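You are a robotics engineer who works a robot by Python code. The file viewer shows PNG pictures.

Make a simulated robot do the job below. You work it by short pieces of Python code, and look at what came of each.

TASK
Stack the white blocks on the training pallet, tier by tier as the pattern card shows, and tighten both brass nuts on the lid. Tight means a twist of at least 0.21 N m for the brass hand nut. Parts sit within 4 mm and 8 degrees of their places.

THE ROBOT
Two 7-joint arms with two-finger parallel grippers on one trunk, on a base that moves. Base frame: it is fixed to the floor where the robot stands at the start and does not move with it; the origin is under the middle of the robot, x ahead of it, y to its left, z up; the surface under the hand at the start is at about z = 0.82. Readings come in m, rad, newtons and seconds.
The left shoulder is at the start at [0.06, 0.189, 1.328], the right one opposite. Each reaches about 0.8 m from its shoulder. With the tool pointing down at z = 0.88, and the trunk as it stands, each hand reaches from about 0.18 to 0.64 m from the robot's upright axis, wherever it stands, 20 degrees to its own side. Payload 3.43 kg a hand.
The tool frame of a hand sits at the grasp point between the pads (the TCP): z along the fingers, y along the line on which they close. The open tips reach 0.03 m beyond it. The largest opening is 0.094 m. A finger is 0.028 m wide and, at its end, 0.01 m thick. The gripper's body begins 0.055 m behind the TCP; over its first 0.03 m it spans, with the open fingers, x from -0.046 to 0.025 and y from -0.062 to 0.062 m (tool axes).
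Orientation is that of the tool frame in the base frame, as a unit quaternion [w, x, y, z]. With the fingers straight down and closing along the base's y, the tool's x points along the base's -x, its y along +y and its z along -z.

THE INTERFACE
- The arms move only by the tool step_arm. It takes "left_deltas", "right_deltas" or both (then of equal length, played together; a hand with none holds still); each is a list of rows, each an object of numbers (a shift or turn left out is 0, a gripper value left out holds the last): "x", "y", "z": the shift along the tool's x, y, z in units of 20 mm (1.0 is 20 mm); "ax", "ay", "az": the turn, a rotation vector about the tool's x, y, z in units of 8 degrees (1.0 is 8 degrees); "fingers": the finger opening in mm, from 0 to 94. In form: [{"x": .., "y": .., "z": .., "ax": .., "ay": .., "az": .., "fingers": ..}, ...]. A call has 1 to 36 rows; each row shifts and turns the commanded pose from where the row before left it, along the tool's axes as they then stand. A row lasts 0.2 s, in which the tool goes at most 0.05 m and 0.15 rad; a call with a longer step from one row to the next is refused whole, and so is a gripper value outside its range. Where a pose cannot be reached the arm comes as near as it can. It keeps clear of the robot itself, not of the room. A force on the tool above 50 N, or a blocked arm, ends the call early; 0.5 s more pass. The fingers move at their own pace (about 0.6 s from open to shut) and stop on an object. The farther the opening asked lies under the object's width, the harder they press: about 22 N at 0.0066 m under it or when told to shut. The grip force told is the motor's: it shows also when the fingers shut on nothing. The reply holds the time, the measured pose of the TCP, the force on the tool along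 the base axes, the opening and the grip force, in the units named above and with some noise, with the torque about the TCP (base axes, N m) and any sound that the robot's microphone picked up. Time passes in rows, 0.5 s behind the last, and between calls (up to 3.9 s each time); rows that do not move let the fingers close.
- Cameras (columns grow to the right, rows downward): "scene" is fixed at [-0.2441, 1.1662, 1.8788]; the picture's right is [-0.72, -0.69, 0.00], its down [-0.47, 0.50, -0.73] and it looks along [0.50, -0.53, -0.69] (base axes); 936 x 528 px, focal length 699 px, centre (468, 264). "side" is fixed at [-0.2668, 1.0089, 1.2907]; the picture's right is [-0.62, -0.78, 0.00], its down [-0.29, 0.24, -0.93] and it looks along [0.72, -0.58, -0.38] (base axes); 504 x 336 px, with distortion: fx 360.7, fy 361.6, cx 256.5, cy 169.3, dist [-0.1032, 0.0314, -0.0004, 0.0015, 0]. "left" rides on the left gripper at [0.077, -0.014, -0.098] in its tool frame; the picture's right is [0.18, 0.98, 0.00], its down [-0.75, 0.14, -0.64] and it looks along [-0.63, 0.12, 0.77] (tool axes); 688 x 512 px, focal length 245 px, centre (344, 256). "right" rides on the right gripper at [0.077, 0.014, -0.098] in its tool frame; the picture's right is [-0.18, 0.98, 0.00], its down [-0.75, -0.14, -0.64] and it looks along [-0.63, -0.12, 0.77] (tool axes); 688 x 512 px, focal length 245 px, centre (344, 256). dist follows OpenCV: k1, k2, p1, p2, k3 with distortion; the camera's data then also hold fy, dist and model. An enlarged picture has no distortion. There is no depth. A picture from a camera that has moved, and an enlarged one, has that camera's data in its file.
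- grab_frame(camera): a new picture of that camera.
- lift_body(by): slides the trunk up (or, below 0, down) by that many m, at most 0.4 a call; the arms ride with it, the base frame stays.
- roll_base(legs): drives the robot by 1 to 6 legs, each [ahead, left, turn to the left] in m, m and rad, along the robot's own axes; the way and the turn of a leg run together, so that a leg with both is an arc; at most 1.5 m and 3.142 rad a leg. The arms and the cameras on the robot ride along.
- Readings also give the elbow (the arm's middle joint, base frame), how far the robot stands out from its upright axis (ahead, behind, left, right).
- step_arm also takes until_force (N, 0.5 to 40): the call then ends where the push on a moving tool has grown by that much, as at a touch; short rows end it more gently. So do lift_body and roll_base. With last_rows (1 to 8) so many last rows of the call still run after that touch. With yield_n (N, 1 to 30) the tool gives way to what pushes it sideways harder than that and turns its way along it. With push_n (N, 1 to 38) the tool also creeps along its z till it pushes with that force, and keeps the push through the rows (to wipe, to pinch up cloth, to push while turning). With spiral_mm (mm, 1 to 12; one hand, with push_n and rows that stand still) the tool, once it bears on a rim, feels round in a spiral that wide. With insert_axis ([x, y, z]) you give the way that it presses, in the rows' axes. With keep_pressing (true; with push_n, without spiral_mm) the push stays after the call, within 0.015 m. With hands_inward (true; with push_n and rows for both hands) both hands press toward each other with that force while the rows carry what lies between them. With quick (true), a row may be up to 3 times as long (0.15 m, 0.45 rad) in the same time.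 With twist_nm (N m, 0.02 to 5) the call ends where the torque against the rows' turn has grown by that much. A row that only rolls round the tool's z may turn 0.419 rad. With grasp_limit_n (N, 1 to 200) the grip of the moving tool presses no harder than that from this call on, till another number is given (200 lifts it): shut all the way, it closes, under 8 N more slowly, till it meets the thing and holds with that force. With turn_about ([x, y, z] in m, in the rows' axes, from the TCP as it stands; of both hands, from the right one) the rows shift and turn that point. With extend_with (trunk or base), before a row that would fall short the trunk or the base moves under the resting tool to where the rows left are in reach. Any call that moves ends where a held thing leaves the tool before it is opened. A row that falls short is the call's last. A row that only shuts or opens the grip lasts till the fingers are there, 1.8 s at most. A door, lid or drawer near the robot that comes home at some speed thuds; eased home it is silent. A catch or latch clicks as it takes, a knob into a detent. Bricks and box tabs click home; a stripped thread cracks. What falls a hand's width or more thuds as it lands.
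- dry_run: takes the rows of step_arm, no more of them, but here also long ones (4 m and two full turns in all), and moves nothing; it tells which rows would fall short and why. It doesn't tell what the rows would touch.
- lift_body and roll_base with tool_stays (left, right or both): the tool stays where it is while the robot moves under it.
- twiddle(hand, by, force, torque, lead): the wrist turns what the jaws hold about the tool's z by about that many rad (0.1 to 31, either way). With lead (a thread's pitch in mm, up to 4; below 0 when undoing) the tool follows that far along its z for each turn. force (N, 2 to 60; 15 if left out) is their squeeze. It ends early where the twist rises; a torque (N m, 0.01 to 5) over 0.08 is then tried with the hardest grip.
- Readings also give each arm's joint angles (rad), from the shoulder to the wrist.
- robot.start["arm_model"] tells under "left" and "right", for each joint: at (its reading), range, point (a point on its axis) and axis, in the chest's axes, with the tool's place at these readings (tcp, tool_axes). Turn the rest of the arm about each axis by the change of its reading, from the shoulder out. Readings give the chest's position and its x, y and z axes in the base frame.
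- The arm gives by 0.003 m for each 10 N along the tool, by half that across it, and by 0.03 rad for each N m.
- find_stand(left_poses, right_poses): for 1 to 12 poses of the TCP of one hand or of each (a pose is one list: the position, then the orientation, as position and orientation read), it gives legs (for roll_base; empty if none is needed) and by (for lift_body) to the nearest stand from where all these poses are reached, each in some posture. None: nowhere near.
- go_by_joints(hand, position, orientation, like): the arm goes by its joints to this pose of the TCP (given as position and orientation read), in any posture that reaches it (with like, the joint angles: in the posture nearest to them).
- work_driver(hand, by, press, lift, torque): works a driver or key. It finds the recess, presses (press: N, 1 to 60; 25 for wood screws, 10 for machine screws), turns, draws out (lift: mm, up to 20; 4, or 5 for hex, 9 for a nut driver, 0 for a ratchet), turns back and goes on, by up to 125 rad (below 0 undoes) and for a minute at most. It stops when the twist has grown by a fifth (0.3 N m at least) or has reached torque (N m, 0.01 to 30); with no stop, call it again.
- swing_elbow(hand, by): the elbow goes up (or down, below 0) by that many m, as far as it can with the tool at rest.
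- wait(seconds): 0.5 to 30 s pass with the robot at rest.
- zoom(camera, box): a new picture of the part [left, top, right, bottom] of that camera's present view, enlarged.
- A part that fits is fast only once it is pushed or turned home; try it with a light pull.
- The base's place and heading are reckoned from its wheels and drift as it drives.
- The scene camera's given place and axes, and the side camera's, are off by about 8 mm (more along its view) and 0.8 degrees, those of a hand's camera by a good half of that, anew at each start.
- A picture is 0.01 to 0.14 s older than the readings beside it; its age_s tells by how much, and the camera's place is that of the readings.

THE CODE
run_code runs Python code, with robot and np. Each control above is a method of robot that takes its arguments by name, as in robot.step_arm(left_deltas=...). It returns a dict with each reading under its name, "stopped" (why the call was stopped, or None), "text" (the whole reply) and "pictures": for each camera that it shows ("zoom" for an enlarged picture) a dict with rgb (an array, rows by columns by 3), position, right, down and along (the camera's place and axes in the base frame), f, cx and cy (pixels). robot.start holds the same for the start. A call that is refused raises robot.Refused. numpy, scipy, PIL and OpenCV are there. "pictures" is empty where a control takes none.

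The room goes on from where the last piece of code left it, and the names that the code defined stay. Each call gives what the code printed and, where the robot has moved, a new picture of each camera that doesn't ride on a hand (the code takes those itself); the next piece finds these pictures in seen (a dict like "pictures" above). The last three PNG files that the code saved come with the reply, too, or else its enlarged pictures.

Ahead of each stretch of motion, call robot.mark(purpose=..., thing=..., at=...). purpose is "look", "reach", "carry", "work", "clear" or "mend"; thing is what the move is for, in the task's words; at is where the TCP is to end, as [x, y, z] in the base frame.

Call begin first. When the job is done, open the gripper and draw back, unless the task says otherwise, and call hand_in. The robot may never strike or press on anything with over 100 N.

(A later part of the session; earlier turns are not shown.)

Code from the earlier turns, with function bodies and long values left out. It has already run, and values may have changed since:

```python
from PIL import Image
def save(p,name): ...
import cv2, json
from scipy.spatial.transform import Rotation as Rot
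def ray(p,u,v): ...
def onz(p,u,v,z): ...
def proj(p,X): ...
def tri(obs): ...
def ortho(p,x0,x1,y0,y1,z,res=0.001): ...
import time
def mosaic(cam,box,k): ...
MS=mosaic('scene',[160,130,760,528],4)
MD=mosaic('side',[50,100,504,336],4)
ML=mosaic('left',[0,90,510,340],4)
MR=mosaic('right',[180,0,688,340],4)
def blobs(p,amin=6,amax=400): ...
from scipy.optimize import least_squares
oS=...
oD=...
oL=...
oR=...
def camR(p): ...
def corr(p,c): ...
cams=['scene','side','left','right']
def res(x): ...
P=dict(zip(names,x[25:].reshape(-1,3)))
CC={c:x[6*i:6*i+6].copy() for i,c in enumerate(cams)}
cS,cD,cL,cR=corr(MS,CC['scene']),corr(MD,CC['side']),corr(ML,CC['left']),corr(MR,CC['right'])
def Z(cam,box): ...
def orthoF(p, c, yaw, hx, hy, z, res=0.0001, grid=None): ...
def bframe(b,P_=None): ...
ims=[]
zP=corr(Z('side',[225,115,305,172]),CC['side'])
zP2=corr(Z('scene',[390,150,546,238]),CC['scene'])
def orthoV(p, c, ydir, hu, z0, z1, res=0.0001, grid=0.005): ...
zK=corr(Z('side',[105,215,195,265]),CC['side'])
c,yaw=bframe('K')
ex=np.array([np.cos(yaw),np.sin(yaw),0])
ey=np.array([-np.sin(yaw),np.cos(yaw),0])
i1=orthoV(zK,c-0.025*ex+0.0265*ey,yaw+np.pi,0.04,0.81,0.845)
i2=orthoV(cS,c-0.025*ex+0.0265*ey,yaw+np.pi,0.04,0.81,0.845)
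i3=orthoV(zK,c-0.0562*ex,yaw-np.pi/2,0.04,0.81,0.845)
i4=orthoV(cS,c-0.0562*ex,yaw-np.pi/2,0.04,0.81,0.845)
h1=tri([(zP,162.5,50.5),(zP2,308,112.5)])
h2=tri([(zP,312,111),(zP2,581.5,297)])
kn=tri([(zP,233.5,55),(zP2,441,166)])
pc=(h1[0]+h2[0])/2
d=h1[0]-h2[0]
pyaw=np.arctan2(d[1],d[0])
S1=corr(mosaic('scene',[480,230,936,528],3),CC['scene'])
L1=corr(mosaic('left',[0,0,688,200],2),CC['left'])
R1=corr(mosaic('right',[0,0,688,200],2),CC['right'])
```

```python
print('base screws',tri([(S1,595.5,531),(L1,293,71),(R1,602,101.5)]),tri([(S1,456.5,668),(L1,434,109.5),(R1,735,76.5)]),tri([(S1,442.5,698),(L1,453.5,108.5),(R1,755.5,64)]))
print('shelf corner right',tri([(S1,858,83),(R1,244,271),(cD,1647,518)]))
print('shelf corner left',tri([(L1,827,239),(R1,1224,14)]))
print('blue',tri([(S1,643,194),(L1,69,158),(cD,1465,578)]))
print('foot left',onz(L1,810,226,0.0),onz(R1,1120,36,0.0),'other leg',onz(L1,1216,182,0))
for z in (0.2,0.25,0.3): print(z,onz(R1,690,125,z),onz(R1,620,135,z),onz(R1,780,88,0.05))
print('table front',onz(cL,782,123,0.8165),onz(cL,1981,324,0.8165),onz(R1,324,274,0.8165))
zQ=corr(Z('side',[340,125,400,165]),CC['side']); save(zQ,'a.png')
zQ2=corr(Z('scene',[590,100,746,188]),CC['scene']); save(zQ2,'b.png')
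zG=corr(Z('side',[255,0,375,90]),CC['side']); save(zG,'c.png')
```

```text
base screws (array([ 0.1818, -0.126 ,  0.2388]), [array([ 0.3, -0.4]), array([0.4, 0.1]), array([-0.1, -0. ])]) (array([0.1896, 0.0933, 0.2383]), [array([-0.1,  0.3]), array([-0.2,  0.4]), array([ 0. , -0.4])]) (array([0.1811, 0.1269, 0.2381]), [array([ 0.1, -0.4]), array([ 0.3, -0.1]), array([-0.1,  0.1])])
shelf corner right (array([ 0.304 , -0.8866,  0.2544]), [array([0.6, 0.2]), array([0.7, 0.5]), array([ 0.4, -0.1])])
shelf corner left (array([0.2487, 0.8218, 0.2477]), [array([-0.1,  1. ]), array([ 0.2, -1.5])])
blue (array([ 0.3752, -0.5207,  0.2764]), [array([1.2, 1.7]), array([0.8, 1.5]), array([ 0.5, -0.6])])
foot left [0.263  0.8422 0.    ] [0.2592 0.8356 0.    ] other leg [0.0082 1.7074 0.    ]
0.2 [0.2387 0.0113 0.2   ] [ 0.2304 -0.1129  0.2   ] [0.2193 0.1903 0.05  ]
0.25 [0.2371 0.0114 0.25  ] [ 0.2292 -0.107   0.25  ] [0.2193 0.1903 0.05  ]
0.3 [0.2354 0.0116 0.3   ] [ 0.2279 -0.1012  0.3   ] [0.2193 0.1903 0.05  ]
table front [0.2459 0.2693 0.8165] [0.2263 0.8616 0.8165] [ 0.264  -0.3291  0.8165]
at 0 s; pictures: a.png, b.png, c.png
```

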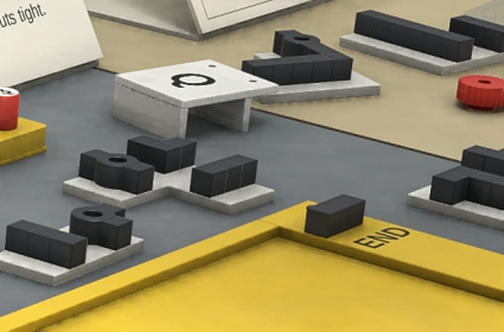

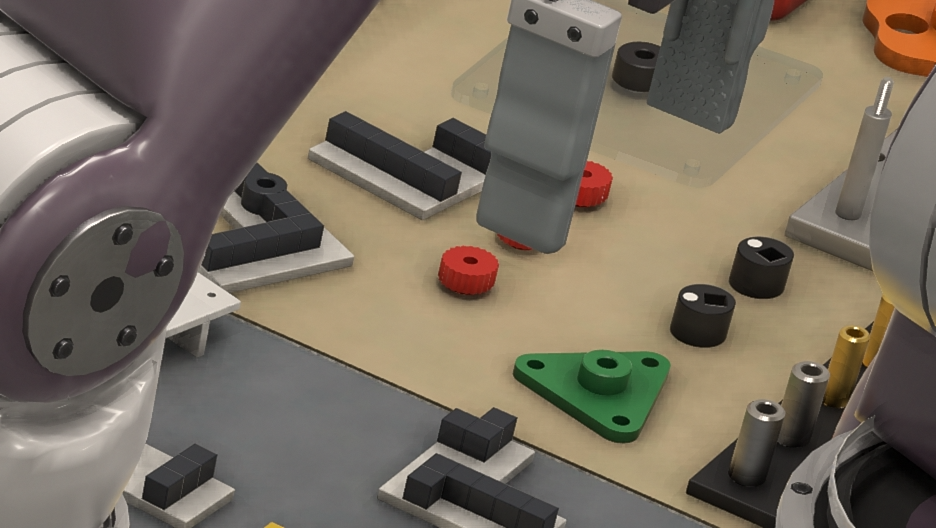

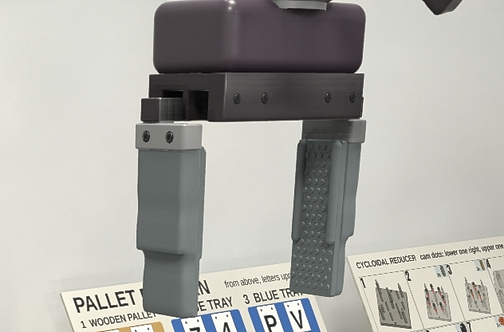

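```python
for z in (0.0,0.075,0.15): print('wheel',z,onz(L1,527,105,z),onz(L1,521,140,z))
for z in (0.15,0.2,0.24): print('bumper',z,onz(L1,514,30,z),onz(L1,505,30,z),onz(R1,798,10,z),onz(R1,533,10,z))
print('hub',tri([(S1,380,865),(L1,520,100)]))
for u,v in [(213,79.5),(222,68),(176,100),(114,79),(199,59),(279,85)]: print(u,v,onz(zQ,u,v,0.8392))
print(onz(zQ2,212,295,0.8392))
def Rz(a): return Rot.from_euler('z',a).as_matrix()
R_down=np.diag([-1.,1,-1])
def Rtool(psi): return Rz(psi)@R_down
def q2R(q): return Rot.from_quat([q[1],q[2],q[3],q[0]]).as_matrix()
def R2q(R): q=Rot.from_matrix(R).as_quat(); return [float(q[3]),float(q[0]),float(q[1]),float(q[2])]
def pose7(p,psi): return [float(v) for v in p]+R2q(Rtool(psi))
r=robot.find_stand(right_poses=[pose7([0.70,0.224,0.968],np.radians(-4)),pose7([0.348,0.569,0.89],np.radians(92)),pose7([0.348,0.569,1.03],np.radians(92))]);print(r['text'])
r=robot.find_stand(right_poses=[pose7([0.775,0.625,0.857],np.radians(-20))]);print(r['text'])
i1=orthoF(cS,[0.55,0.55],0,0.33,0.42,0.8392,res=0.0006,grid=0.05);Image.fromarray(i1).save('a.png')
zG2=corr(Z('scene',[510,170,690,310]),CC['scene']); save(zG2,'b.png')
zG3=corr(Z('side',[380,0,470,80]),CC['side']); save(zG3,'c.png')
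```

```text
wheel 0.0 [0.1649 0.1904 0.    ] [0.2264 0.1767 0.    ]
wheel 0.075 [0.1612 0.209  0.075 ] [0.2192 0.1961 0.075 ]
wheel 0.15 [0.1574 0.2277 0.15  ] [0.2119 0.2155 0.15  ]
bumper 0.15 [0.061  0.2076 0.15  ] [0.0639 0.1925 0.15  ] [0.1263 0.2106 0.15  ] [ 0.0495 -0.2157  0.15  ]
bumper 0.2 [0.0626 0.2209 0.2   ] [0.0654 0.2065 0.2   ] [0.1297 0.202  0.2   ] [ 0.0563 -0.2056  0.2   ]
bumper 0.24 [0.0639 0.2315 0.24  ] [0.0666 0.2176 0.24  ] [0.1324 0.1952 0.24  ] [ 0.0617 -0.1975  0.24  ]
hub (array([0.1623, 0.1934, 0.0523]), [array([6.7, 0.9]), array([1.9, 3.7])])
213 79.5 [ 0.611  -0.2821  0.8392]
222 68 [ 0.6209 -0.3036  0.8392]
176 100 [ 0.6008 -0.2367  0.8392]
114 79 [ 0.6444 -0.2427  0.8392]
199 59 [ 0.639  -0.3084  0.8392]
279 85 [ 0.5832 -0.3003  0.8392]
[ 0.5954 -0.2958  0.8392]
legs: [[0.0, 0.15, 0.0], [0.0, 0.0, 1.571]]
by: -0.1
legs: [[0.525, 1.125, 0.0]]
by: 0.0
at 0 s; pictures: scene, side, a.png, b.png, c.png
```

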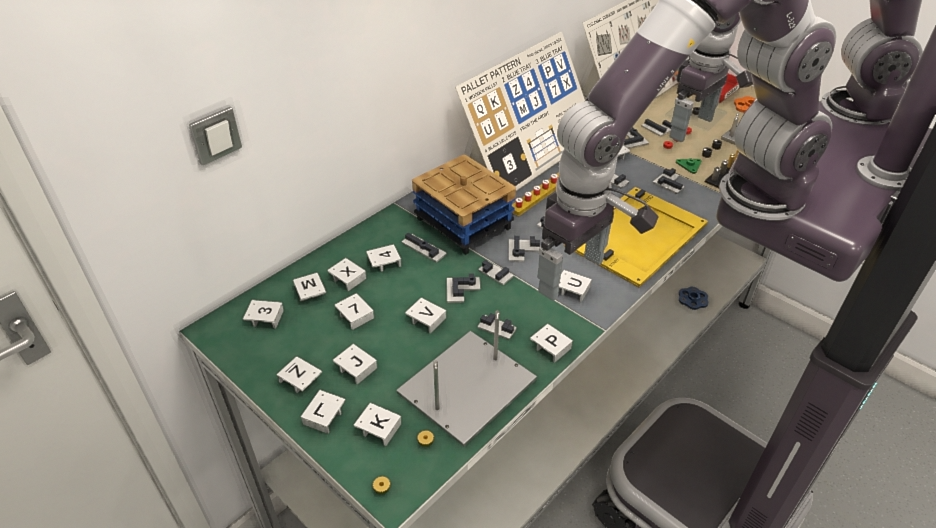

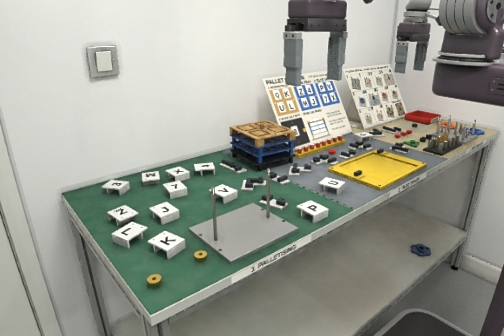

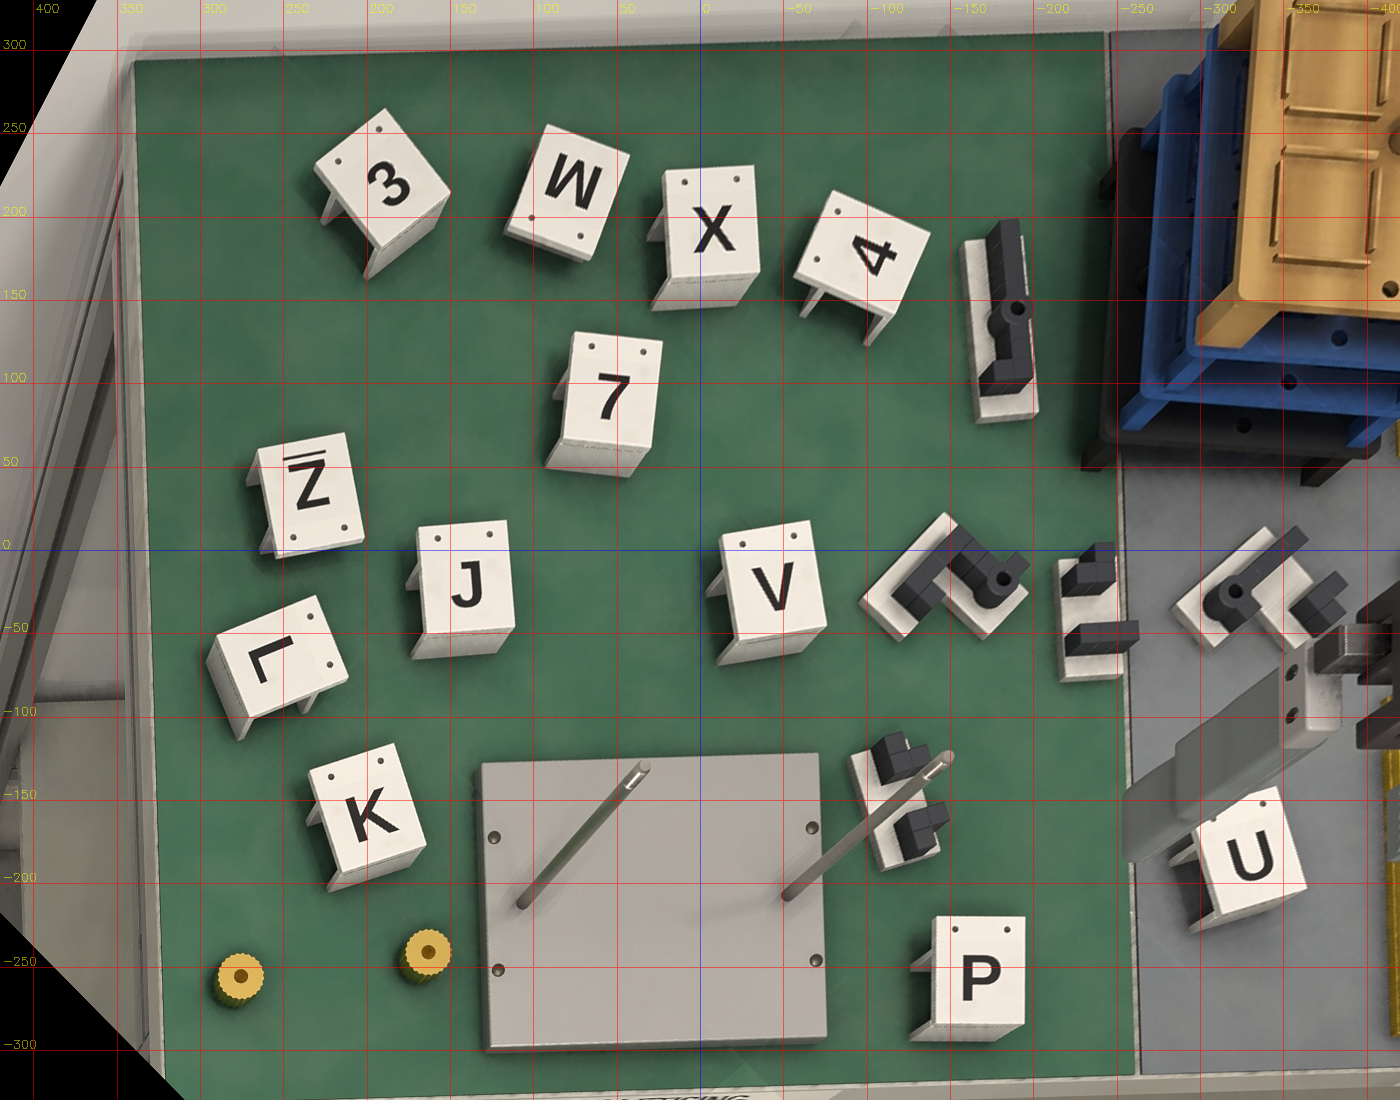

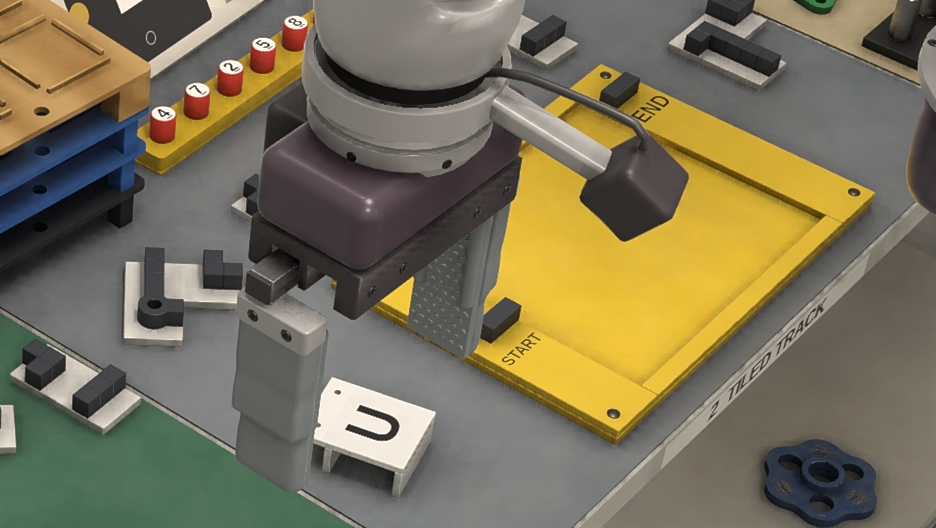

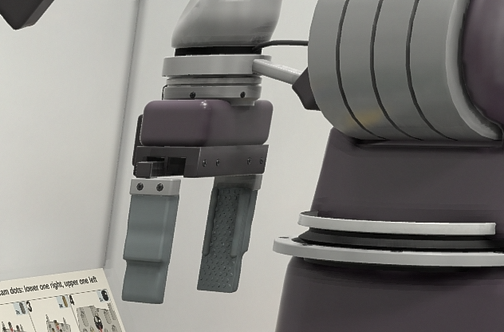

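```python
rawG={}
rawG['SL']=Z('scene',[495,212,651,300]); rawG['DL']=Z('side',[262,5,382,85]); rawG['SR']=Z('scene',[620,58,776,146]); rawG['DR']=Z('side',[378,12,468,72])
def up(p,k): return cv2.resize(p['rgb'],None,fx=k,fy=k,interpolation=cv2.INTER_CUBIC)
Image.fromarray(np.vstack([rawG['SL']['rgb'],rawG['SR']['rgb']])).save('a.png')
Image.fromarray(np.vstack([up(rawG['DL'],2),up(rawG['DR'],2)])).save('b.png')
rawG['L']=mosaic('left',[150,280,550,380],3); rawG['R']=mosaic('right',[150,280,550,380],3)
Image.fromarray(np.vstack([rawG['L']['rgb'],rawG['R']['rgb']])).save('c.png')
print(rawG['L']['rgb'].shape)
```

```text
(512, 1200, 3)
at 0 s; pictures: a.png, b.png, c.png
```

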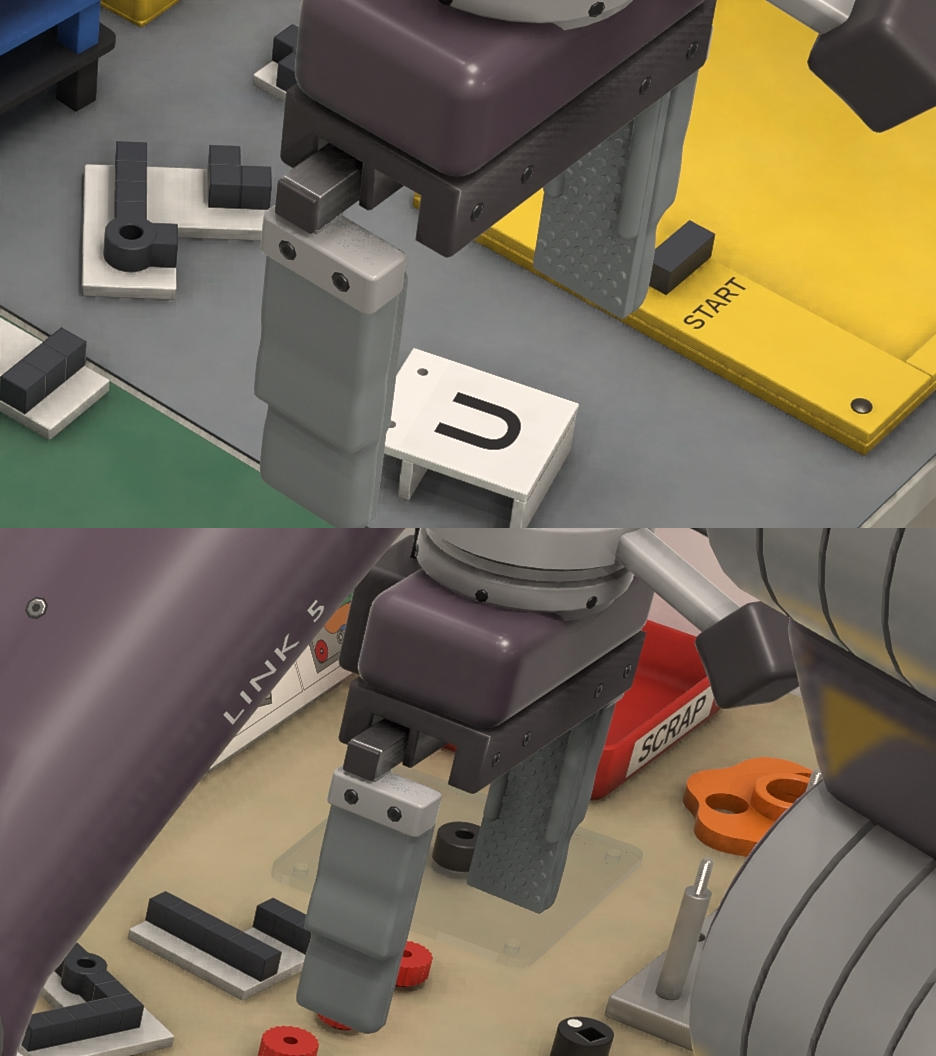

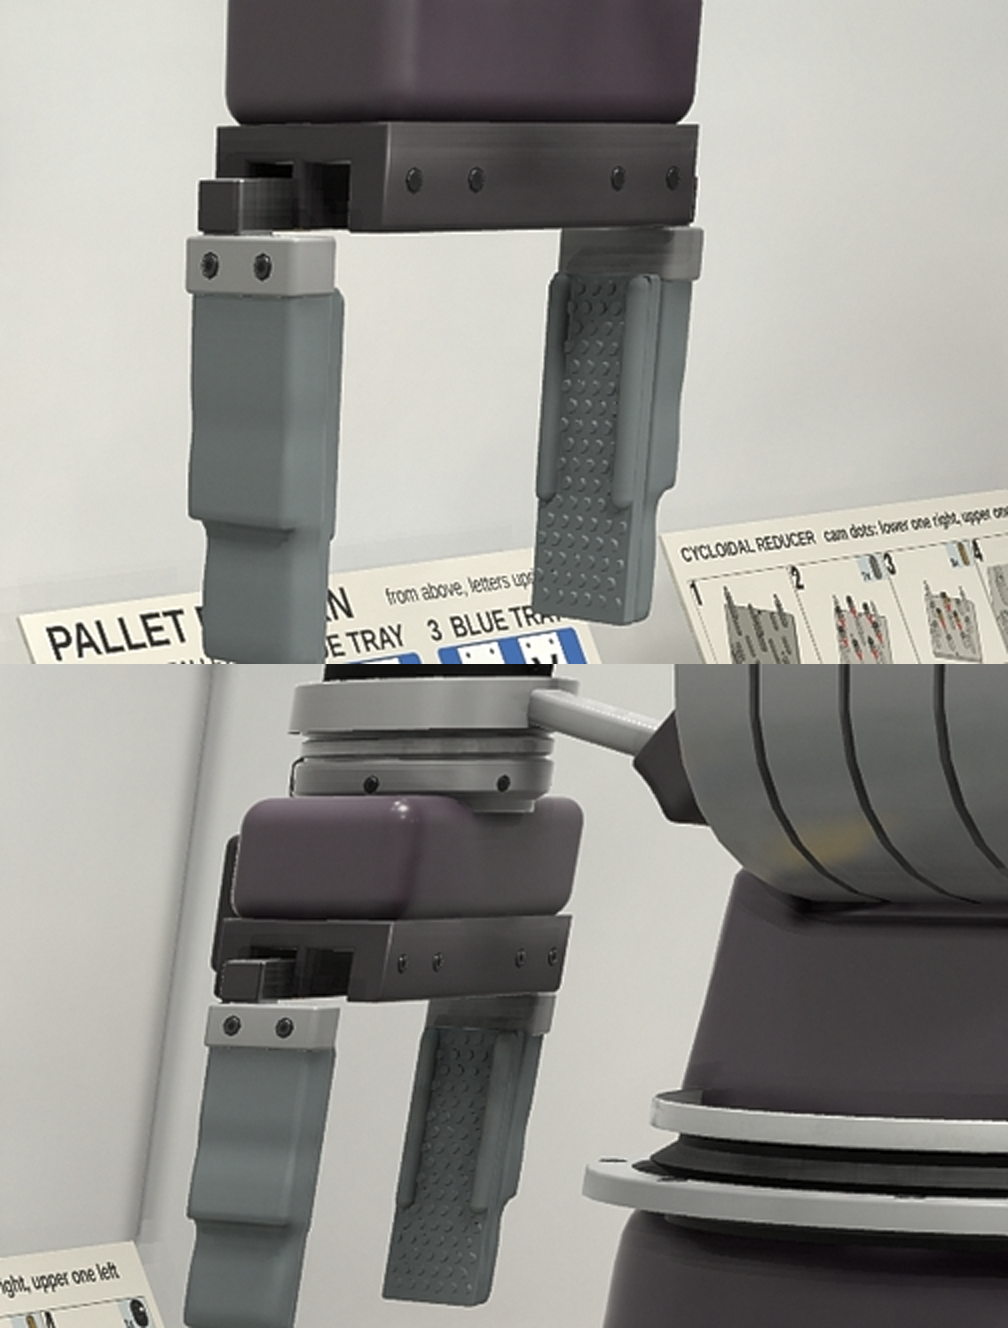

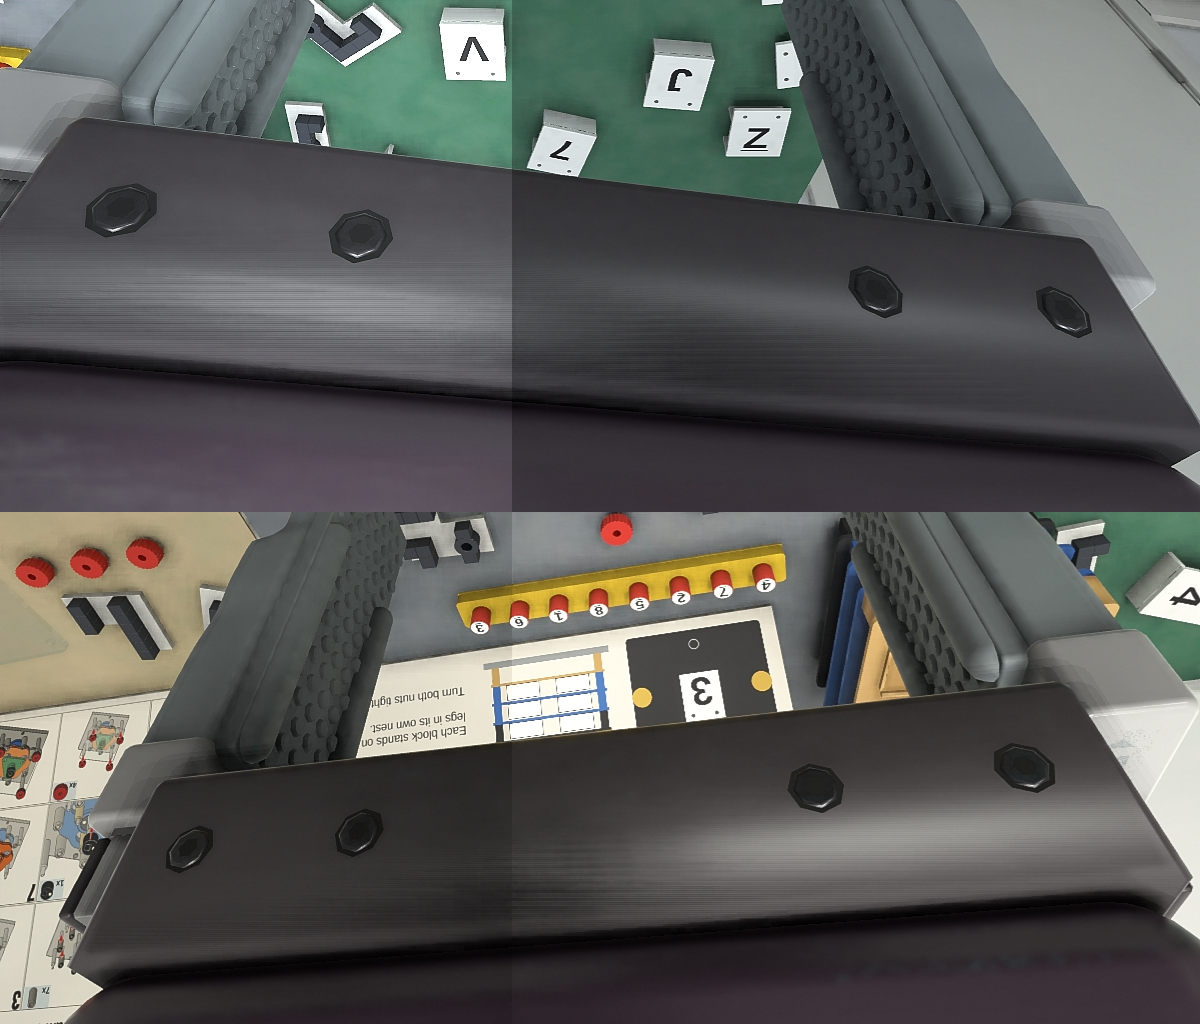

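```python
def meta(p):
    return dict(position=np.array(p['position'],float),right=np.array(p['right'],float),down=np.array(p['down'],float),along=np.array(p['along'],float),f=float(p['f']),cx=float(p['cx']),cy=float(p['cy']))
st=robot.start
# poses: list of dict(hand,p,R,stance)
POSES=[dict(hand='left',p=np.array(st['left_position']),R=q2R(st['left_orientation']),st=0),dict(hand='right',p=np.array(st['right_position']),R=q2R(st['right_orientation']),st=0)]
for k,M in ((0,ML),(1,MR)):
    print(POSES[k]['R'].T@(M['position']-POSES[k]['p']),POSES[k]['R'].T@camR(M))
print(st['right_orientation'],st['right_position'],st['left_orientation'])
# views: dict(cam, meta, pose (for hand cams), obs{name:(u,v,sig)}, tobs{(pose,name):(u,v,sig)})
def sg(o): return {k:(v[0],v[1],0.3 if k[1] in 'lr' else 1.0) for k,v in o.items()}
def tb(k,names_,pts,sig,sc=1): return {(k,n):(u/sc,v/sc,s) for n,(u,v),s in zip(names_,pts,sig)}
TN=['r1','r2','r3','r4','c1','c2','t1','t2']; SG=[.8]*6+[2.5]*2
VIEWS=[dict(cam='scene',m=meta(MS),obs=sg(oS)),dict(cam='side',m=meta(MD),obs=sg(oD)),dict(cam='left',m=meta(ML),pose=0,obs=sg(oL)),dict(cam='right',m=meta(MR),pose=1,obs=sg(oR)),
 dict(cam='scene',m=meta(rawG['SL']),tobs=tb(0,TN,[(476.5,211.5),(527.5,174.5),(645.5,85),(692,49.5),(288,250),(341,281.5),(534,268),(624,318)],SG)),
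 dict(cam='scene',m=meta(rawG['SR']),tobs=tb(1,TN,[(495.5,231.5),(526,211.5),(599,163),(628,143.5),(351,268.5),(394.5,286),(467,358),(541,385)],SG)),
 dict(cam='side',m=meta(rawG['DL']),tobs=tb(0,TN,[(414,180),(476,179),(617.5,178),(672.5,177),(209.5,266),(262.5,267),(532,614),(622,623)],np.array(SG)*.7,2)),
 dict(cam='side',m=meta(rawG['DR']),tobs=tb(1,TN,[(402.5,299),(437.5,297.5),(520.5,294.5),(553,293),(231.5,362),(283.5,363.5),(382,634),(470,642)],np.array(SG)*.7,2)),
 dict(cam='left',m=meta(rawG['L']),pose=0,tobs=tb(0,TN[:4],[(1064.5,312),(876,291.5),(360.5,236),(121,210)],[1]*4)),
 dict(cam='right',m=meta(rawG['R']),pose=1,tobs=tb(1,TN[:4],[(1024.5,255.5),(816,276.5),(358.5,320.5),(189,337)],[1]*4))]
def toolpts(g):
    xr,y1,y2,zr,xc,yc,zc,xt=g
    return dict(r1=[xr,y1,zr],r2=[xr,y2,zr],r3=[xr,-y2,zr],r4=[xr,-y1,zr],c1=[-xc,yc,zc],c2=[xc,yc,zc],t1=[-xt,-0.047,0.03],t2=[xt,-0.047,0.03])
CAL=dict(cc={c:CC[c].copy() for c in cams},P={k:v.copy() for k,v in P.items()},g=np.array([0.025,0.036,0.02,-0.062,0.008,0.062,-0.047,0.013]),zt=0.8392,st={0:np.zeros(3)},dp={})
def stT(s):  # reading frame -> world
    return Rz(s[2]),np.array([s[0],s[1],0.])
SIGP=(0.0003,0.001)
def poseW(k,C):
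    q=POSES[k];Rs,ts=stT(C['st'][q['st']]);d=C['dp'].get(k,np.zeros(6))
    return Rs@q['p']+ts+d[:3],Rot.from_rotvec(d[3:]).as_matrix()@Rs@q['R']
def camW(v,C):
    m=v['m'];R=camR(m) if '_R' not in v else v['_R'];v['_R']=R;o=m['position']
    if 'pose' in v:
        q=POSES[v['pose']];pw,Rw=poseW(v['pose'],C)
        o=pw+Rw@(q['R'].T@(o-q['p']));R=Rw@q['R'].T@R
    c=C['cc'][v['cam']];o=o+R@c[:3];R=R@Rot.from_rotvec(c[3:]).as_matrix()
    return dict(position=o,right=R[:,0],down=R[:,1],along=R[:,2],f=m['f'],cx=m['cx'],cy=m['cy'])
def isdot(n): return len(n)==2 and n[1] in 'lr'
def BA(verbose=True):
    C=CAL; nm=sorted({k for v in VIEWS for k in v.get('obs',{})}); sts=[s for s in sorted(C['st']) if s]; npz=len(POSES)
    x0=np.concatenate([np.concatenate([C['cc'][c] for c in cams]),C['g'],[C['zt']]]+[C['P'][n] for n in nm]+[C['st'][s] for s in sts]+[C['dp'].get(k,np.zeros(6)) for k in range(npz)])
    def unp(x):
        D=dict(cc={c:x[6*i:6*i+6] for i,c in enumerate(cams)},g=x[24:32],zt=x[32]);i=33
        D['P']=dict(C['P']);D['P'].update(zip(nm,x[i:i+3*len(nm)].reshape(-1,3)));i+=3*len(nm)
        D['st']={0:np.zeros(3)};D['st'].update(zip(sts,x[i:i+3*len(sts)].reshape(-1,3)));i+=3*len(sts)
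        D['dp']=dict(enumerate(x[i:].reshape(-1,6)));return D
    def vres(v,D):
        q=camW(v,D);X=[];U=[]
        for k,o in v.get('obs',{}).items(): X.append(D['P'][k]);U.append(o)
        if 'tobs' in v:
            T=toolpts(D['g'])
            for (pk,k),o in v['tobs'].items():
                pw,Rw=poseW(pk,D);X.append(pw+Rw@np.array(T[k]));U.append(o)
        if not X: return np.zeros((0,2))
        U=np.array(U);return (proj(q,np.array(X))-U[:,:2])/U[:,2:]
    def res(x):
        D=unp(x);r=[vres(v,D).ravel() for v in VIEWS]
        for c,s in zip(cams,[1,1,.55,.55]): r+=[D['cc'][c][:3]/(0.008*s),D['cc'][c][3:]/np.radians(0.8*s)]
        r.append(np.array([(D['P'][n][2]-D['zt'])/0.0001 for n in nm if isdot(n)]))
        for k in range(npz): r+=[D['dp'][k][:3]/SIGP[0],D['dp'][k][3:]/SIGP[1]]
        for s in sts: r.append(D['st'][s]/0.1)
        return np.concatenate(r)
    sol=least_squares(res,x0,x_scale=0.001,loss='soft_l1',f_scale=2.5,max_nfev=25)
    D=unp(sol.x.copy());CAL.update(D)
    if verbose:
        try: sd=np.sqrt(np.diag(np.linalg.inv(sol.jac.T@sol.jac)))
        except Exception: sd=np.zeros(len(x0))
        print('cost',round(sol.cost,1),len(sol.fun))
        for i,c in enumerate(cams): print(c,(D['cc'][c][:3]*1000).round(2),np.degrees(D['cc'][c][3:]).round(3),'sd',(sd[6*i:6*i+3]*1000).round(2),np.degrees(sd[6*i+3:6*i+6]).round(3))
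        print('g',D['g']*1000,'zt',round(D['zt'],4),round(sd[32],4),'st',{s:(D['st'][s]*1000).round(1) for s in sts})
        for k in range(max(0,npz-6),npz): print('dp',k,(D['dp'][k]*1000).round(2))
        print('rms',[round(float(np.sqrt((vres(v,D)**2).mean())),1) for v in VIEWS if len(vres(v,D))][-14:])
    return D
t=time.time();BA();print(time.time()-t)
for n in ['s1','s2','s3','s4','n1','n2','Kl','Pl','y1','y2']: print(n,CAL['P'][n],(CAL['P'][n]-P[n])*1000)
```

```text
[ 0.0774 -0.0159 -0.0976] [[ 0.1851 -0.7535 -0.6308]
 [ 0.9827  0.1431  0.1174]
 [ 0.0019 -0.6417  0.767 ]]
[ 0.0765  0.0146 -0.0984] [[-0.1846 -0.7544 -0.6299]
 [ 0.9828 -0.1416 -0.1184]
 [ 0.0001 -0.6409  0.7676]]
[0.0, 0.0, 1.0, -0.001] [0.2862, 0.0032, 1.1912] [0.0, 0.0, 1.0, 0.0]
cost 19.5 332
scene [-6.56 -6.49 10.47] [ 1.272 -0.376 -0.643] sd [0.85 0.7  1.46] [0.032 0.041 0.033]
side [-2.46  1.24  4.58] [-0.06  -0.129  0.24 ] sd [0.7  0.64 1.08] [0.029 0.045 0.023]
left [1.91 1.9  0.82] [0.06  0.077 0.041] sd [0.11 0.26 0.34] [0.061 0.065 0.047]
right [-4.77 -5.62 -7.38] [-0.276  0.223 -0.2  ] sd [0.11 0.27 0.35] [0.063 0.063 0.054]
g [ 24.257   39.4817  21.6748 -64.0664   7.5201  63.3989 -48.514   13.4681] zt 0.8422 0.0006 st {}
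dp 0 [-0.19 -0.04 -0.03 -0.68  0.41 -0.14]
dp 1 [ 0.16  0.05  0.03  0.66  0.03 -0.84]
rms [0.2, 0.2, 0.2, 0.1, 0.6, 0.6, 0.5, 0.4, 0.1, 0.2]
2.795713424682617
s1 [0.388  0.4719 0.8296] [-3.0668 -2.188   3.1405]
s2 [0.3081 0.4695 0.829 ] [-2.5995 -1.9173  3.0219]
s3 [0.3833 0.6637 0.8288] [-2.2014 -3.2942  2.8747]
s4 [0.3028 0.662  0.8293] [-1.9098 -2.8635  3.0512]
n1 [0.312  0.7056 0.8327] [-1.6201 -3.2685  2.7786]
n2 [0.2978 0.8186 0.8327] [-1.1457 -3.7807  2.7753]
Kl [0.4117 0.7674 0.8422] [-2.1202 -3.8591  2.9628]
Pl [0.3195 0.3953 0.8422] [-2.9557 -1.5808  2.9729]
y1 [0.2752 0.1033 0.8313] [-3.7333 -0.1865  3.0243]
y2 [ 0.2829 -0.1782  0.8309] [-4.6104  0.9306  2.8681]
at 0 s; pictures: none, as the robot has not moved
```

```python
def rows_from(p0,R0,poses,fing=None):
    rows=[];p,R=np.array(p0,float),R0
    for i,(p1,R1) in enumerate(poses):
        d=R.T@(np.array(p1)-p)/0.02; w=Rot.from_matrix(R.T@R1).as_rotvec()/np.radians(8)
        row=dict(x=float(d[0]),y=float(d[1]),z=float(d[2]),ax=float(w[0]),ay=float(w[1]),az=float(w[2]))
        if fing is not None and fing[i] is not None: row['fingers']=float(fing[i])
        rows.append(row);p,R=np.array(p1,float),R1
    return rows
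p0=np.array(st['right_position']);R0=q2R(st['right_orientation'])
def emu(stand,lift,targets):
    X,Y,H=stand;out=[]
    for p,psi in targets:
        out.append((Rz(-H)@(np.array(p)-[X,Y,lift]),Rtool(np.radians(psi)-H)))
    return out
def dry(stand,lift,targets):
    r=robot.dry_run(right_deltas=rows_from(p0,R0,emu(stand,lift,targets)));return r
S_1=(0.02,0.04,np.radians(84))
r=dry(S_1,-0.1,[([0.5,0.3,1.1],86),([0.697,0.224,1.03],86),([0.697,0.224,0.973],86),([0.697,0.224,1.05],86),([0.346,0.567,1.05],2),([0.346,0.567,0.893],2),([0.386,0.608,1.0],2),([0.386,0.608,0.9],2)]);print(r['text'],list(r.keys()))
r=dry(S_1,-0.1,[([0.5,0.3,1.1],86),([0.55,0.0,1.0],82),([0.613,-0.272,0.95],82),([0.613,-0.272,0.86],82)]);print(r['text'])
r=dry(S_1,-0.1,[([0.5,0.3,1.1],86),([0.4,0.25,1.0],17),([0.362,0.217,0.95],17),([0.362,0.217,0.86],17)]);print(r['text'])
```

```text
right hand would fall short: row 7 (row 7: joint 6 at its end (1 is at the shoulder); short by 0.013 m and 0.0 rad; another posture of the arm reaches the last pose; with extend_with the robot looks for a place from which the rows are in reach) ['stopped', 'text', 'right hand would fall short', 'pictures']
every row is in reach
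every row is in reach
at 0 s; pictures: scene, side
```

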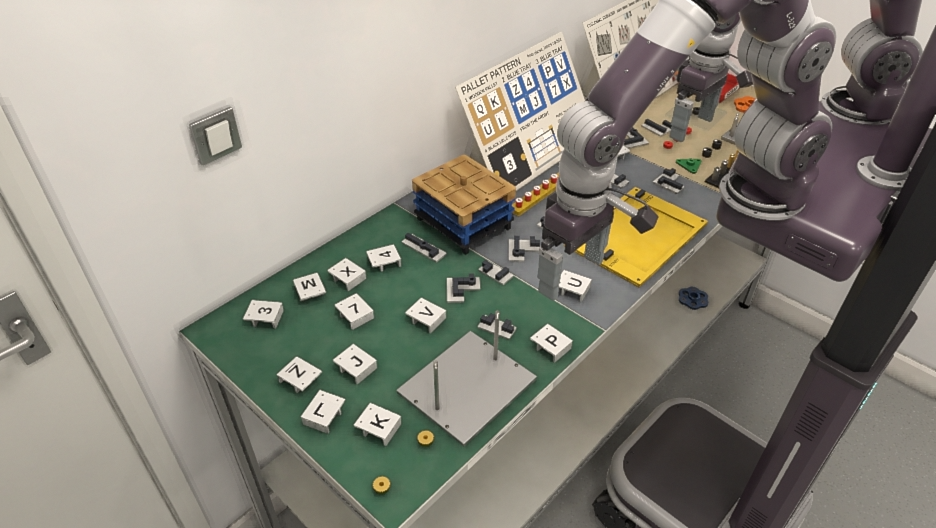

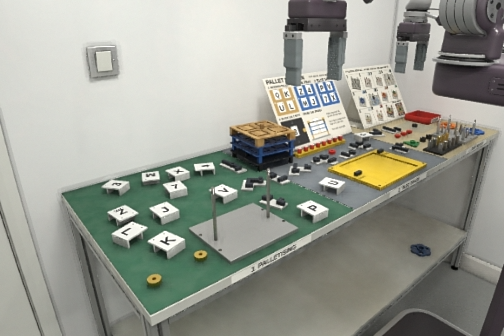

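```python
LAST=dict(robot.start); LOG=[]
def keep(r):
    global LAST
    if 'right_position' in r: LAST=r; LOG.append({k:v for k,v in r.items() if k!='pictures'})
    return r
def leg(a,b):
    # from (x,y,h) a to b as one arc
    th=b[2]-a[2]; d=Rz(-a[2])[:2,:2]@(np.array(b[:2])-np.array(a[:2]))
    if abs(th)>1e-6:
        V=np.array([[np.sin(th),-(1-np.cos(th))],[1-np.cos(th),np.sin(th)]])/th; d=np.linalg.solve(V,d)
    return [float(d[0]),float(d[1]),float(th)]
robot.mark(purpose='reach',thing='wooden pallet',at=[0.05,0.31,1.19])
a=LAST['robot x, y, heading']; lg=leg(a,(-0.09,0.02,np.radians(42))); print(lg)
r=keep(robot.roll_base(legs=[lg])); print(r['text'])
gl=robot.grab_frame(camera='left')['pictures']['left']; save(gl,'a.png')
gr=robot.grab_frame(camera='right')['pictures']['right']; save(gr,'b.png')
for h,g in (('left',gl),('right',gr)):
    R=q2R(r[h+'_orientation']); print(R.T@(g['position']-np.array(r[h+'_position'])),(R.T@camR(g)).ravel())
```

```text
[-0.07681016138388816, 0.05385219386220585, 0.7320382858376184]
time_s: 2.8
left_position: [-0.3155, 0.5325, 1.2209]
left_orientation: [0.0, -0.358, 0.934, -0.001]
left_wrist_force: [-0.4, 0.0, 0.3]
left_ft_torque: [0.05, 0.01, -0.04]
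left_gripper_width: 0.094
left_gripper_force: 0.0
left_joint angles: [1.25, 0.36, 0.061, 1.998, 0.0, 0.723, -1.25]
left_elbow: [-0.2336, 0.3421, 1.6084]
right_position: [0.1213, 0.2153, 1.1915]
right_orientation: [0.001, -0.358, 0.934, 0.0]
right_wrist_force: [-0.1, 0.4, -0.8]
right_ft_torque: [0.02, 0.0, -0.02]
right_gripper_width: 0.0941
right_gripper_force: 0.1
right_joint angles: [-0.7, 0.202, 0.227, 2.189, 0.0, 0.525, 0.7]
right_elbow: [0.0997, 0.0496, 1.6129]
trunk travel left (down, up): [-0.9, 0.09]
robot x, y, heading: [-0.0909, 0.0211, 0.731]
stands out: [0.341, 0.253, 0.592, 0.279]
chest position: [-0.0912, 0.0249, 1.3274]
chest axes: [[0.7438, 0.6685, -0.0002], [-0.6685, 0.7438, -0.0018], [-0.0011, 0.0014, 1.0]]
[ 0.0782 -0.0156 -0.0975] [ 0.1845 -0.7528 -0.6319  0.9828  0.1415  0.1183  0.0004 -0.6429  0.7659]
[ 0.0766  0.0164 -0.0965] [-0.1843 -0.7555 -0.6287  0.9829 -0.1409 -0.1187  0.0011 -0.6398  0.7686]
at 3 s; pictures: scene, side, a.png, b.png
```

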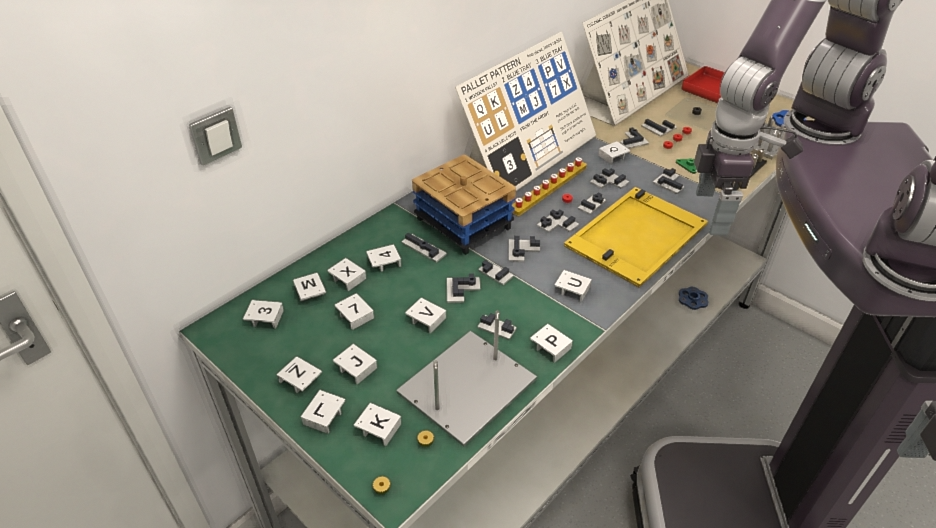

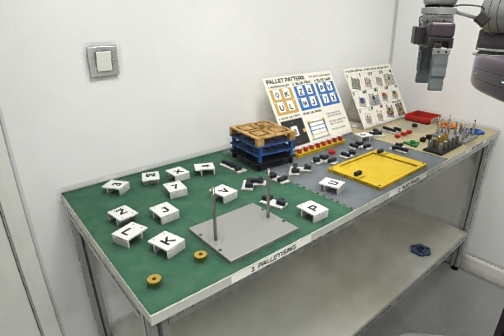

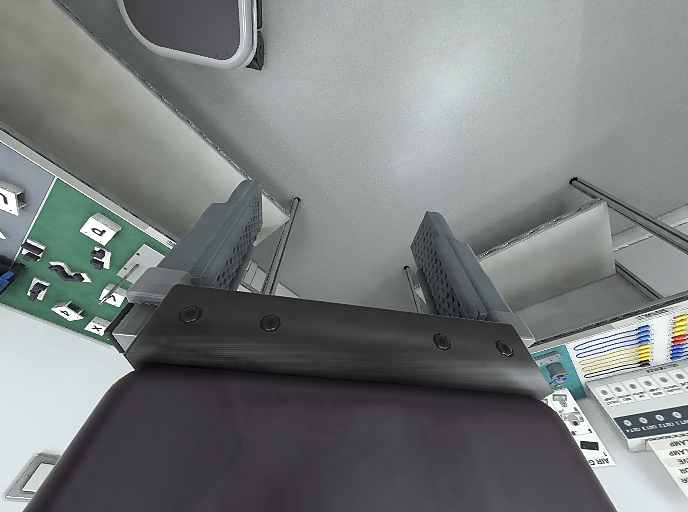

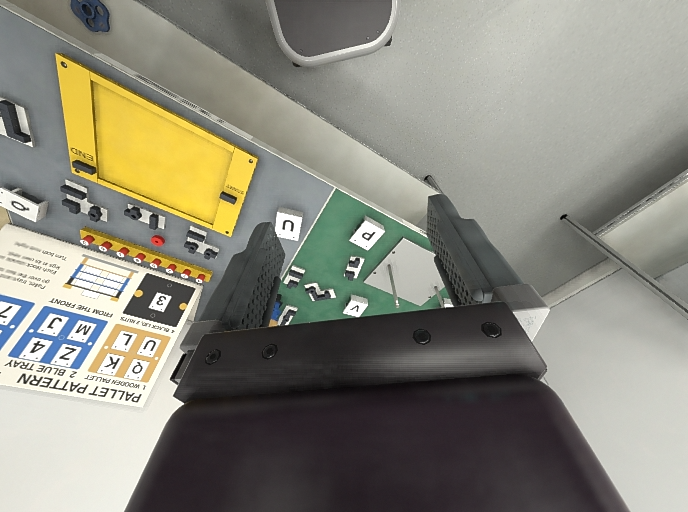

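```python
def orthn(M):
    U,s,Vt=np.linalg.svd(M); return U@Vt
az=np.arcsin(0.1845); el=np.arcsin(0.6412)
def mountR(s):
    # s=+1 right hand
    r_=np.array([-s*np.sin(az),np.cos(az),0]); h=np.array([-np.cos(az),-s*np.sin(az),0])
    al=h*np.sin(el)+np.array([0,0,1])*np.cos(el); dn=np.cross(al,r_); return np.stack([r_,dn,al],1)
MOUNT={'right':(np.array([0.077,0.0144,-0.098]),mountR(1)),'left':(np.array([0.077,-0.0144,-0.098]),mountR(-1))}
print(MOUNT['right'][1])
def pose_from_cam(hand,m):
    t,Rm=MOUNT[hand];R=camR(m)@Rm.T;return np.array(m['position'])-R@t,R
def add_pose(hand,r,m,stn):
    pb,Rb=pose_from_cam(hand,m)
    POSES.append(dict(hand=hand,p=pb,R=Rb,pa=np.array(r[hand+'_position']),Ra=q2R(r[hand+'_orientation']),st=stn));return len(POSES)-1
for k,M in ((0,ML),(1,MR)):
    q=POSES[k]
    if 'pa' not in q:
        q['pa'],q['Ra']=q['p'],q['R'];q['p'],q['R']=pose_from_cam(q['hand'],M)
SIGP=(0.0007,0.0012)
def camW(v,C):
    m=v['m']
    if 'pose' in v:
        pw,Rw=poseW(v['pose'],C);t,Rm=MOUNT[v['cam']];o=pw+Rw@t;R=Rw@Rm
    else:
        if '_R' not in v: v['_R']=camR(m)
        R=v['_R'];o=m['position']
    c=C['cc'][v['cam']];o=o+R@c[:3];R=R@Rot.from_rotvec(c[3:]).as_matrix()
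    return dict(position=o,right=R[:,0],down=R[:,1],along=R[:,2],f=m['f'],cx=m['cx'],cy=m['cy'])
def withcam(p,v):
    q=dict(p);q.update(camW(v,CAL));return q
def fixc(p): return corr(p,CAL['cc'][p['cam']])
GONE=set()
def match(p,q,tol=25,names_=None):
    if 'blobs' not in p:
        p['blobs']=blobs(p,amax=2500)
    b=p['blobs'];out={}
    if not len(b): return out
    for n,X in CAL['P'].items():
        if not isdot(n) or n[0] in GONE: continue
        dep=(X-q['position'])@q['along']
        if dep<0.05: continue
        uv=proj(q,X)[0];d=np.hypot(b[:,0]-uv[0],b[:,1]-uv[1])
        e=proj(q,X+np.array([[0.002,0,0],[0,0.002,0]]))-uv;ar=np.pi*abs(np.linalg.det(e))
        ok=(b[:,2]>0.55*ar)&(b[:,2]<1.7*ar+6)
        d[~ok]=1e9;i=np.argmin(d)
        if d[i]<tol: out[n]=(b[i,0],b[i,1],0.3)
    return out
M2=mosaic('right',[0,130,460,330],4)
k=add_pose('right',r,M2,1);CAL['st'][1]=np.zeros(3)
v=dict(cam='right',m=meta(M2),pose=k);q=camW(v,CAL);v['obs']=match(M2,q,tol=40)
print({n:np.round(np.array(o[:2])-proj(q,CAL['P'][n])[0],1) for n,o in v['obs'].items()})
save(M2,'a.png')
zq=Z('scene',[560,120,716,208]);zq_=fixc(zq);save(zq,'b.png')
for u,v_,a in blobs(zq):
    X=onz(zq_,u,v_,CAL['zt']);print(round(u,1),round(v_,1),a,X)
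print('hand');
for u,v_,a in M2['blobs']:
    X=onz(q,u,v_,CAL['zt']);print(round(u,1),round(v_,1),a,X)
```

```text
[[-0.1845 -0.7542 -0.6302]
 [ 0.9828 -0.1416 -0.1183]
 [ 0.     -0.6412  0.7674]]
{'Pl': array([-0.3, -2.9]), 'Pr': array([-0.3, -3.1]), 'Ul': array([ 0.1, -3.6]), 'Ur': array([ 0.2, -3.6]), 'Vl': array([-0.7, -2.7]), 'Vr': array([-0.8, -2.6])}
1.8 3.7 13.0 [ 0.8082 -0.2888  0.8422]
507.1 18.5 6.0 [ 0.6284 -0.4472  0.8422]
688.5 29.2 9.0 [ 0.5616 -0.4994  0.8422]
933.5 46.3 48.0 [ 0.4708 -0.5673  0.8422]
697.7 49.1 7.0 [ 0.5487 -0.4868  0.8422]
209.0 99.5 13.0 [ 0.686  -0.2888  0.8422]
345.4 143.6 34.0 [ 0.619  -0.302   0.8422]
391.7 175.0 30.0 [ 0.5888 -0.2951  0.8422]
601.5 277.3 24.0 [ 0.476  -0.2914  0.8422]
1.7 293.8 6.0 [ 0.655  -0.0972  0.8422]
459.0 419.6 172.0 [ 0.4604 -0.1589  0.8422]
213.1 510.3 10.0 [ 0.4962 -0.0358  0.8422]
hand
1400.5 24.6 18.0 [0.1382 0.2348 0.8422]
1002.7 125.3 220.0 [0.2678 0.1046 0.8422]
7.1 250.2 46.0 [ 0.584  -0.2931  0.8422]
3.9 290.7 39.0 [ 0.614  -0.2999  0.8422]
34.4 373.9 7.0 [ 0.6711 -0.2981  0.8422]
908.7 409.7 130.0 [0.4475 0.1092 0.8422]
1119.0 417.7 32.0 [0.3914 0.2104 0.8422]
1174.5 429.5 30.0 [0.3827 0.24   0.8422]
1420.9 442.4 27.0 [0.3175 0.3629 0.8422]
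64.0 449.0 8.0 [ 0.7287 -0.2953  0.8422]
1465.2 465.4 28.0 [0.3178 0.3939 0.8422]
428.7 477.8 8.0 [ 0.644  -0.1177  0.8422]
1574.4 490.3 95.0 [0.2992 0.4595 0.8422]
867.5 491.1 9.0 [0.5194 0.1037 0.8422]
498.3 501.1 7.0 [ 0.6431 -0.0823  0.8422]
360.1 544.1 6.0 [ 0.7285 -0.1543  0.8422]
396.0 555.1 6.0 [ 0.7279 -0.1356  0.8422]
442.2 569.1 6.0 [ 0.7269 -0.1109  0.8422]
1499.0 571.6 81.0 [0.3767 0.4612 0.8422]
523.2 593.2 6.0 [ 0.7248 -0.0661  0.8422]
1162.6 599.2 7.0 [0.5121 0.2894 0.8422]
350.8 602.0 6.0 [ 0.7934 -0.1618  0.8422]
357.8 604.0 6.0 [ 0.7932 -0.158   0.8422]
120.7 607.3 11.0 [ 0.879  -0.2911  0.8422]
475.8 607.0 6.0 [ 0.756  -0.0921  0.8422]
1573.7 631.3 576.0 [0.3954 0.537  0.8422]
416.8 621.0 6.0 [ 0.7922 -0.1253  0.8422]
309.8 623.0 6.0 [ 0.832  -0.1862  0.8422]
423.8 623.0 6.0 [ 0.792  -0.1214  0.8422]
316.8 625.0 6.0 [ 0.8319 -0.1824  0.8422]
334.9 630.0 6.0 [ 0.8315 -0.1724  0.8422]
1284.5 643.6 7.0 [0.5083 0.3774 0.8422]
402.8 649.0 6.0 [ 0.8302 -0.1339  0.8422]
409.7 651.0 6.0 [ 0.8302 -0.1299  0.8422]
420.7 654.1 6.0 [ 0.8299 -0.1235  0.8422]
427.7 656.1 6.0 [ 0.8298 -0.1194  0.8422]
610.3 707.5 26.0 [ 0.8265 -0.0069  0.8422]
645.8 717.4 25.0 [0.8257 0.0164 0.8422]
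1388.6 730.1 13.0 [0.5522 0.4885 0.8422]
1426.6 739.7 12.0 [0.5472 0.519  0.8422]
1158.4 745.0 6.0 [0.6591 0.3502 0.8422]
343.5 751.5 10.0 [ 0.9927 -0.175   0.8422]
334.2 752.6 6.0 [ 0.9981 -0.1811  0.8422]
16.7 768.5 47.0 [ 1.1527 -0.3924  0.8422]
569.9 768.9 16.0 [ 0.9275 -0.0264  0.8422]
57.5 792.3 270.0 [ 1.1783 -0.3724  0.8422]
357.3 792.3 138.0 [ 1.0524 -0.1686  0.8422]
669.9 796.5 48.0 [0.9279 0.0445 0.8422]
246.0 797.6 10.0 [ 1.1084 -0.2451  0.8422]
at 3 s; pictures: a.png, b.png
```

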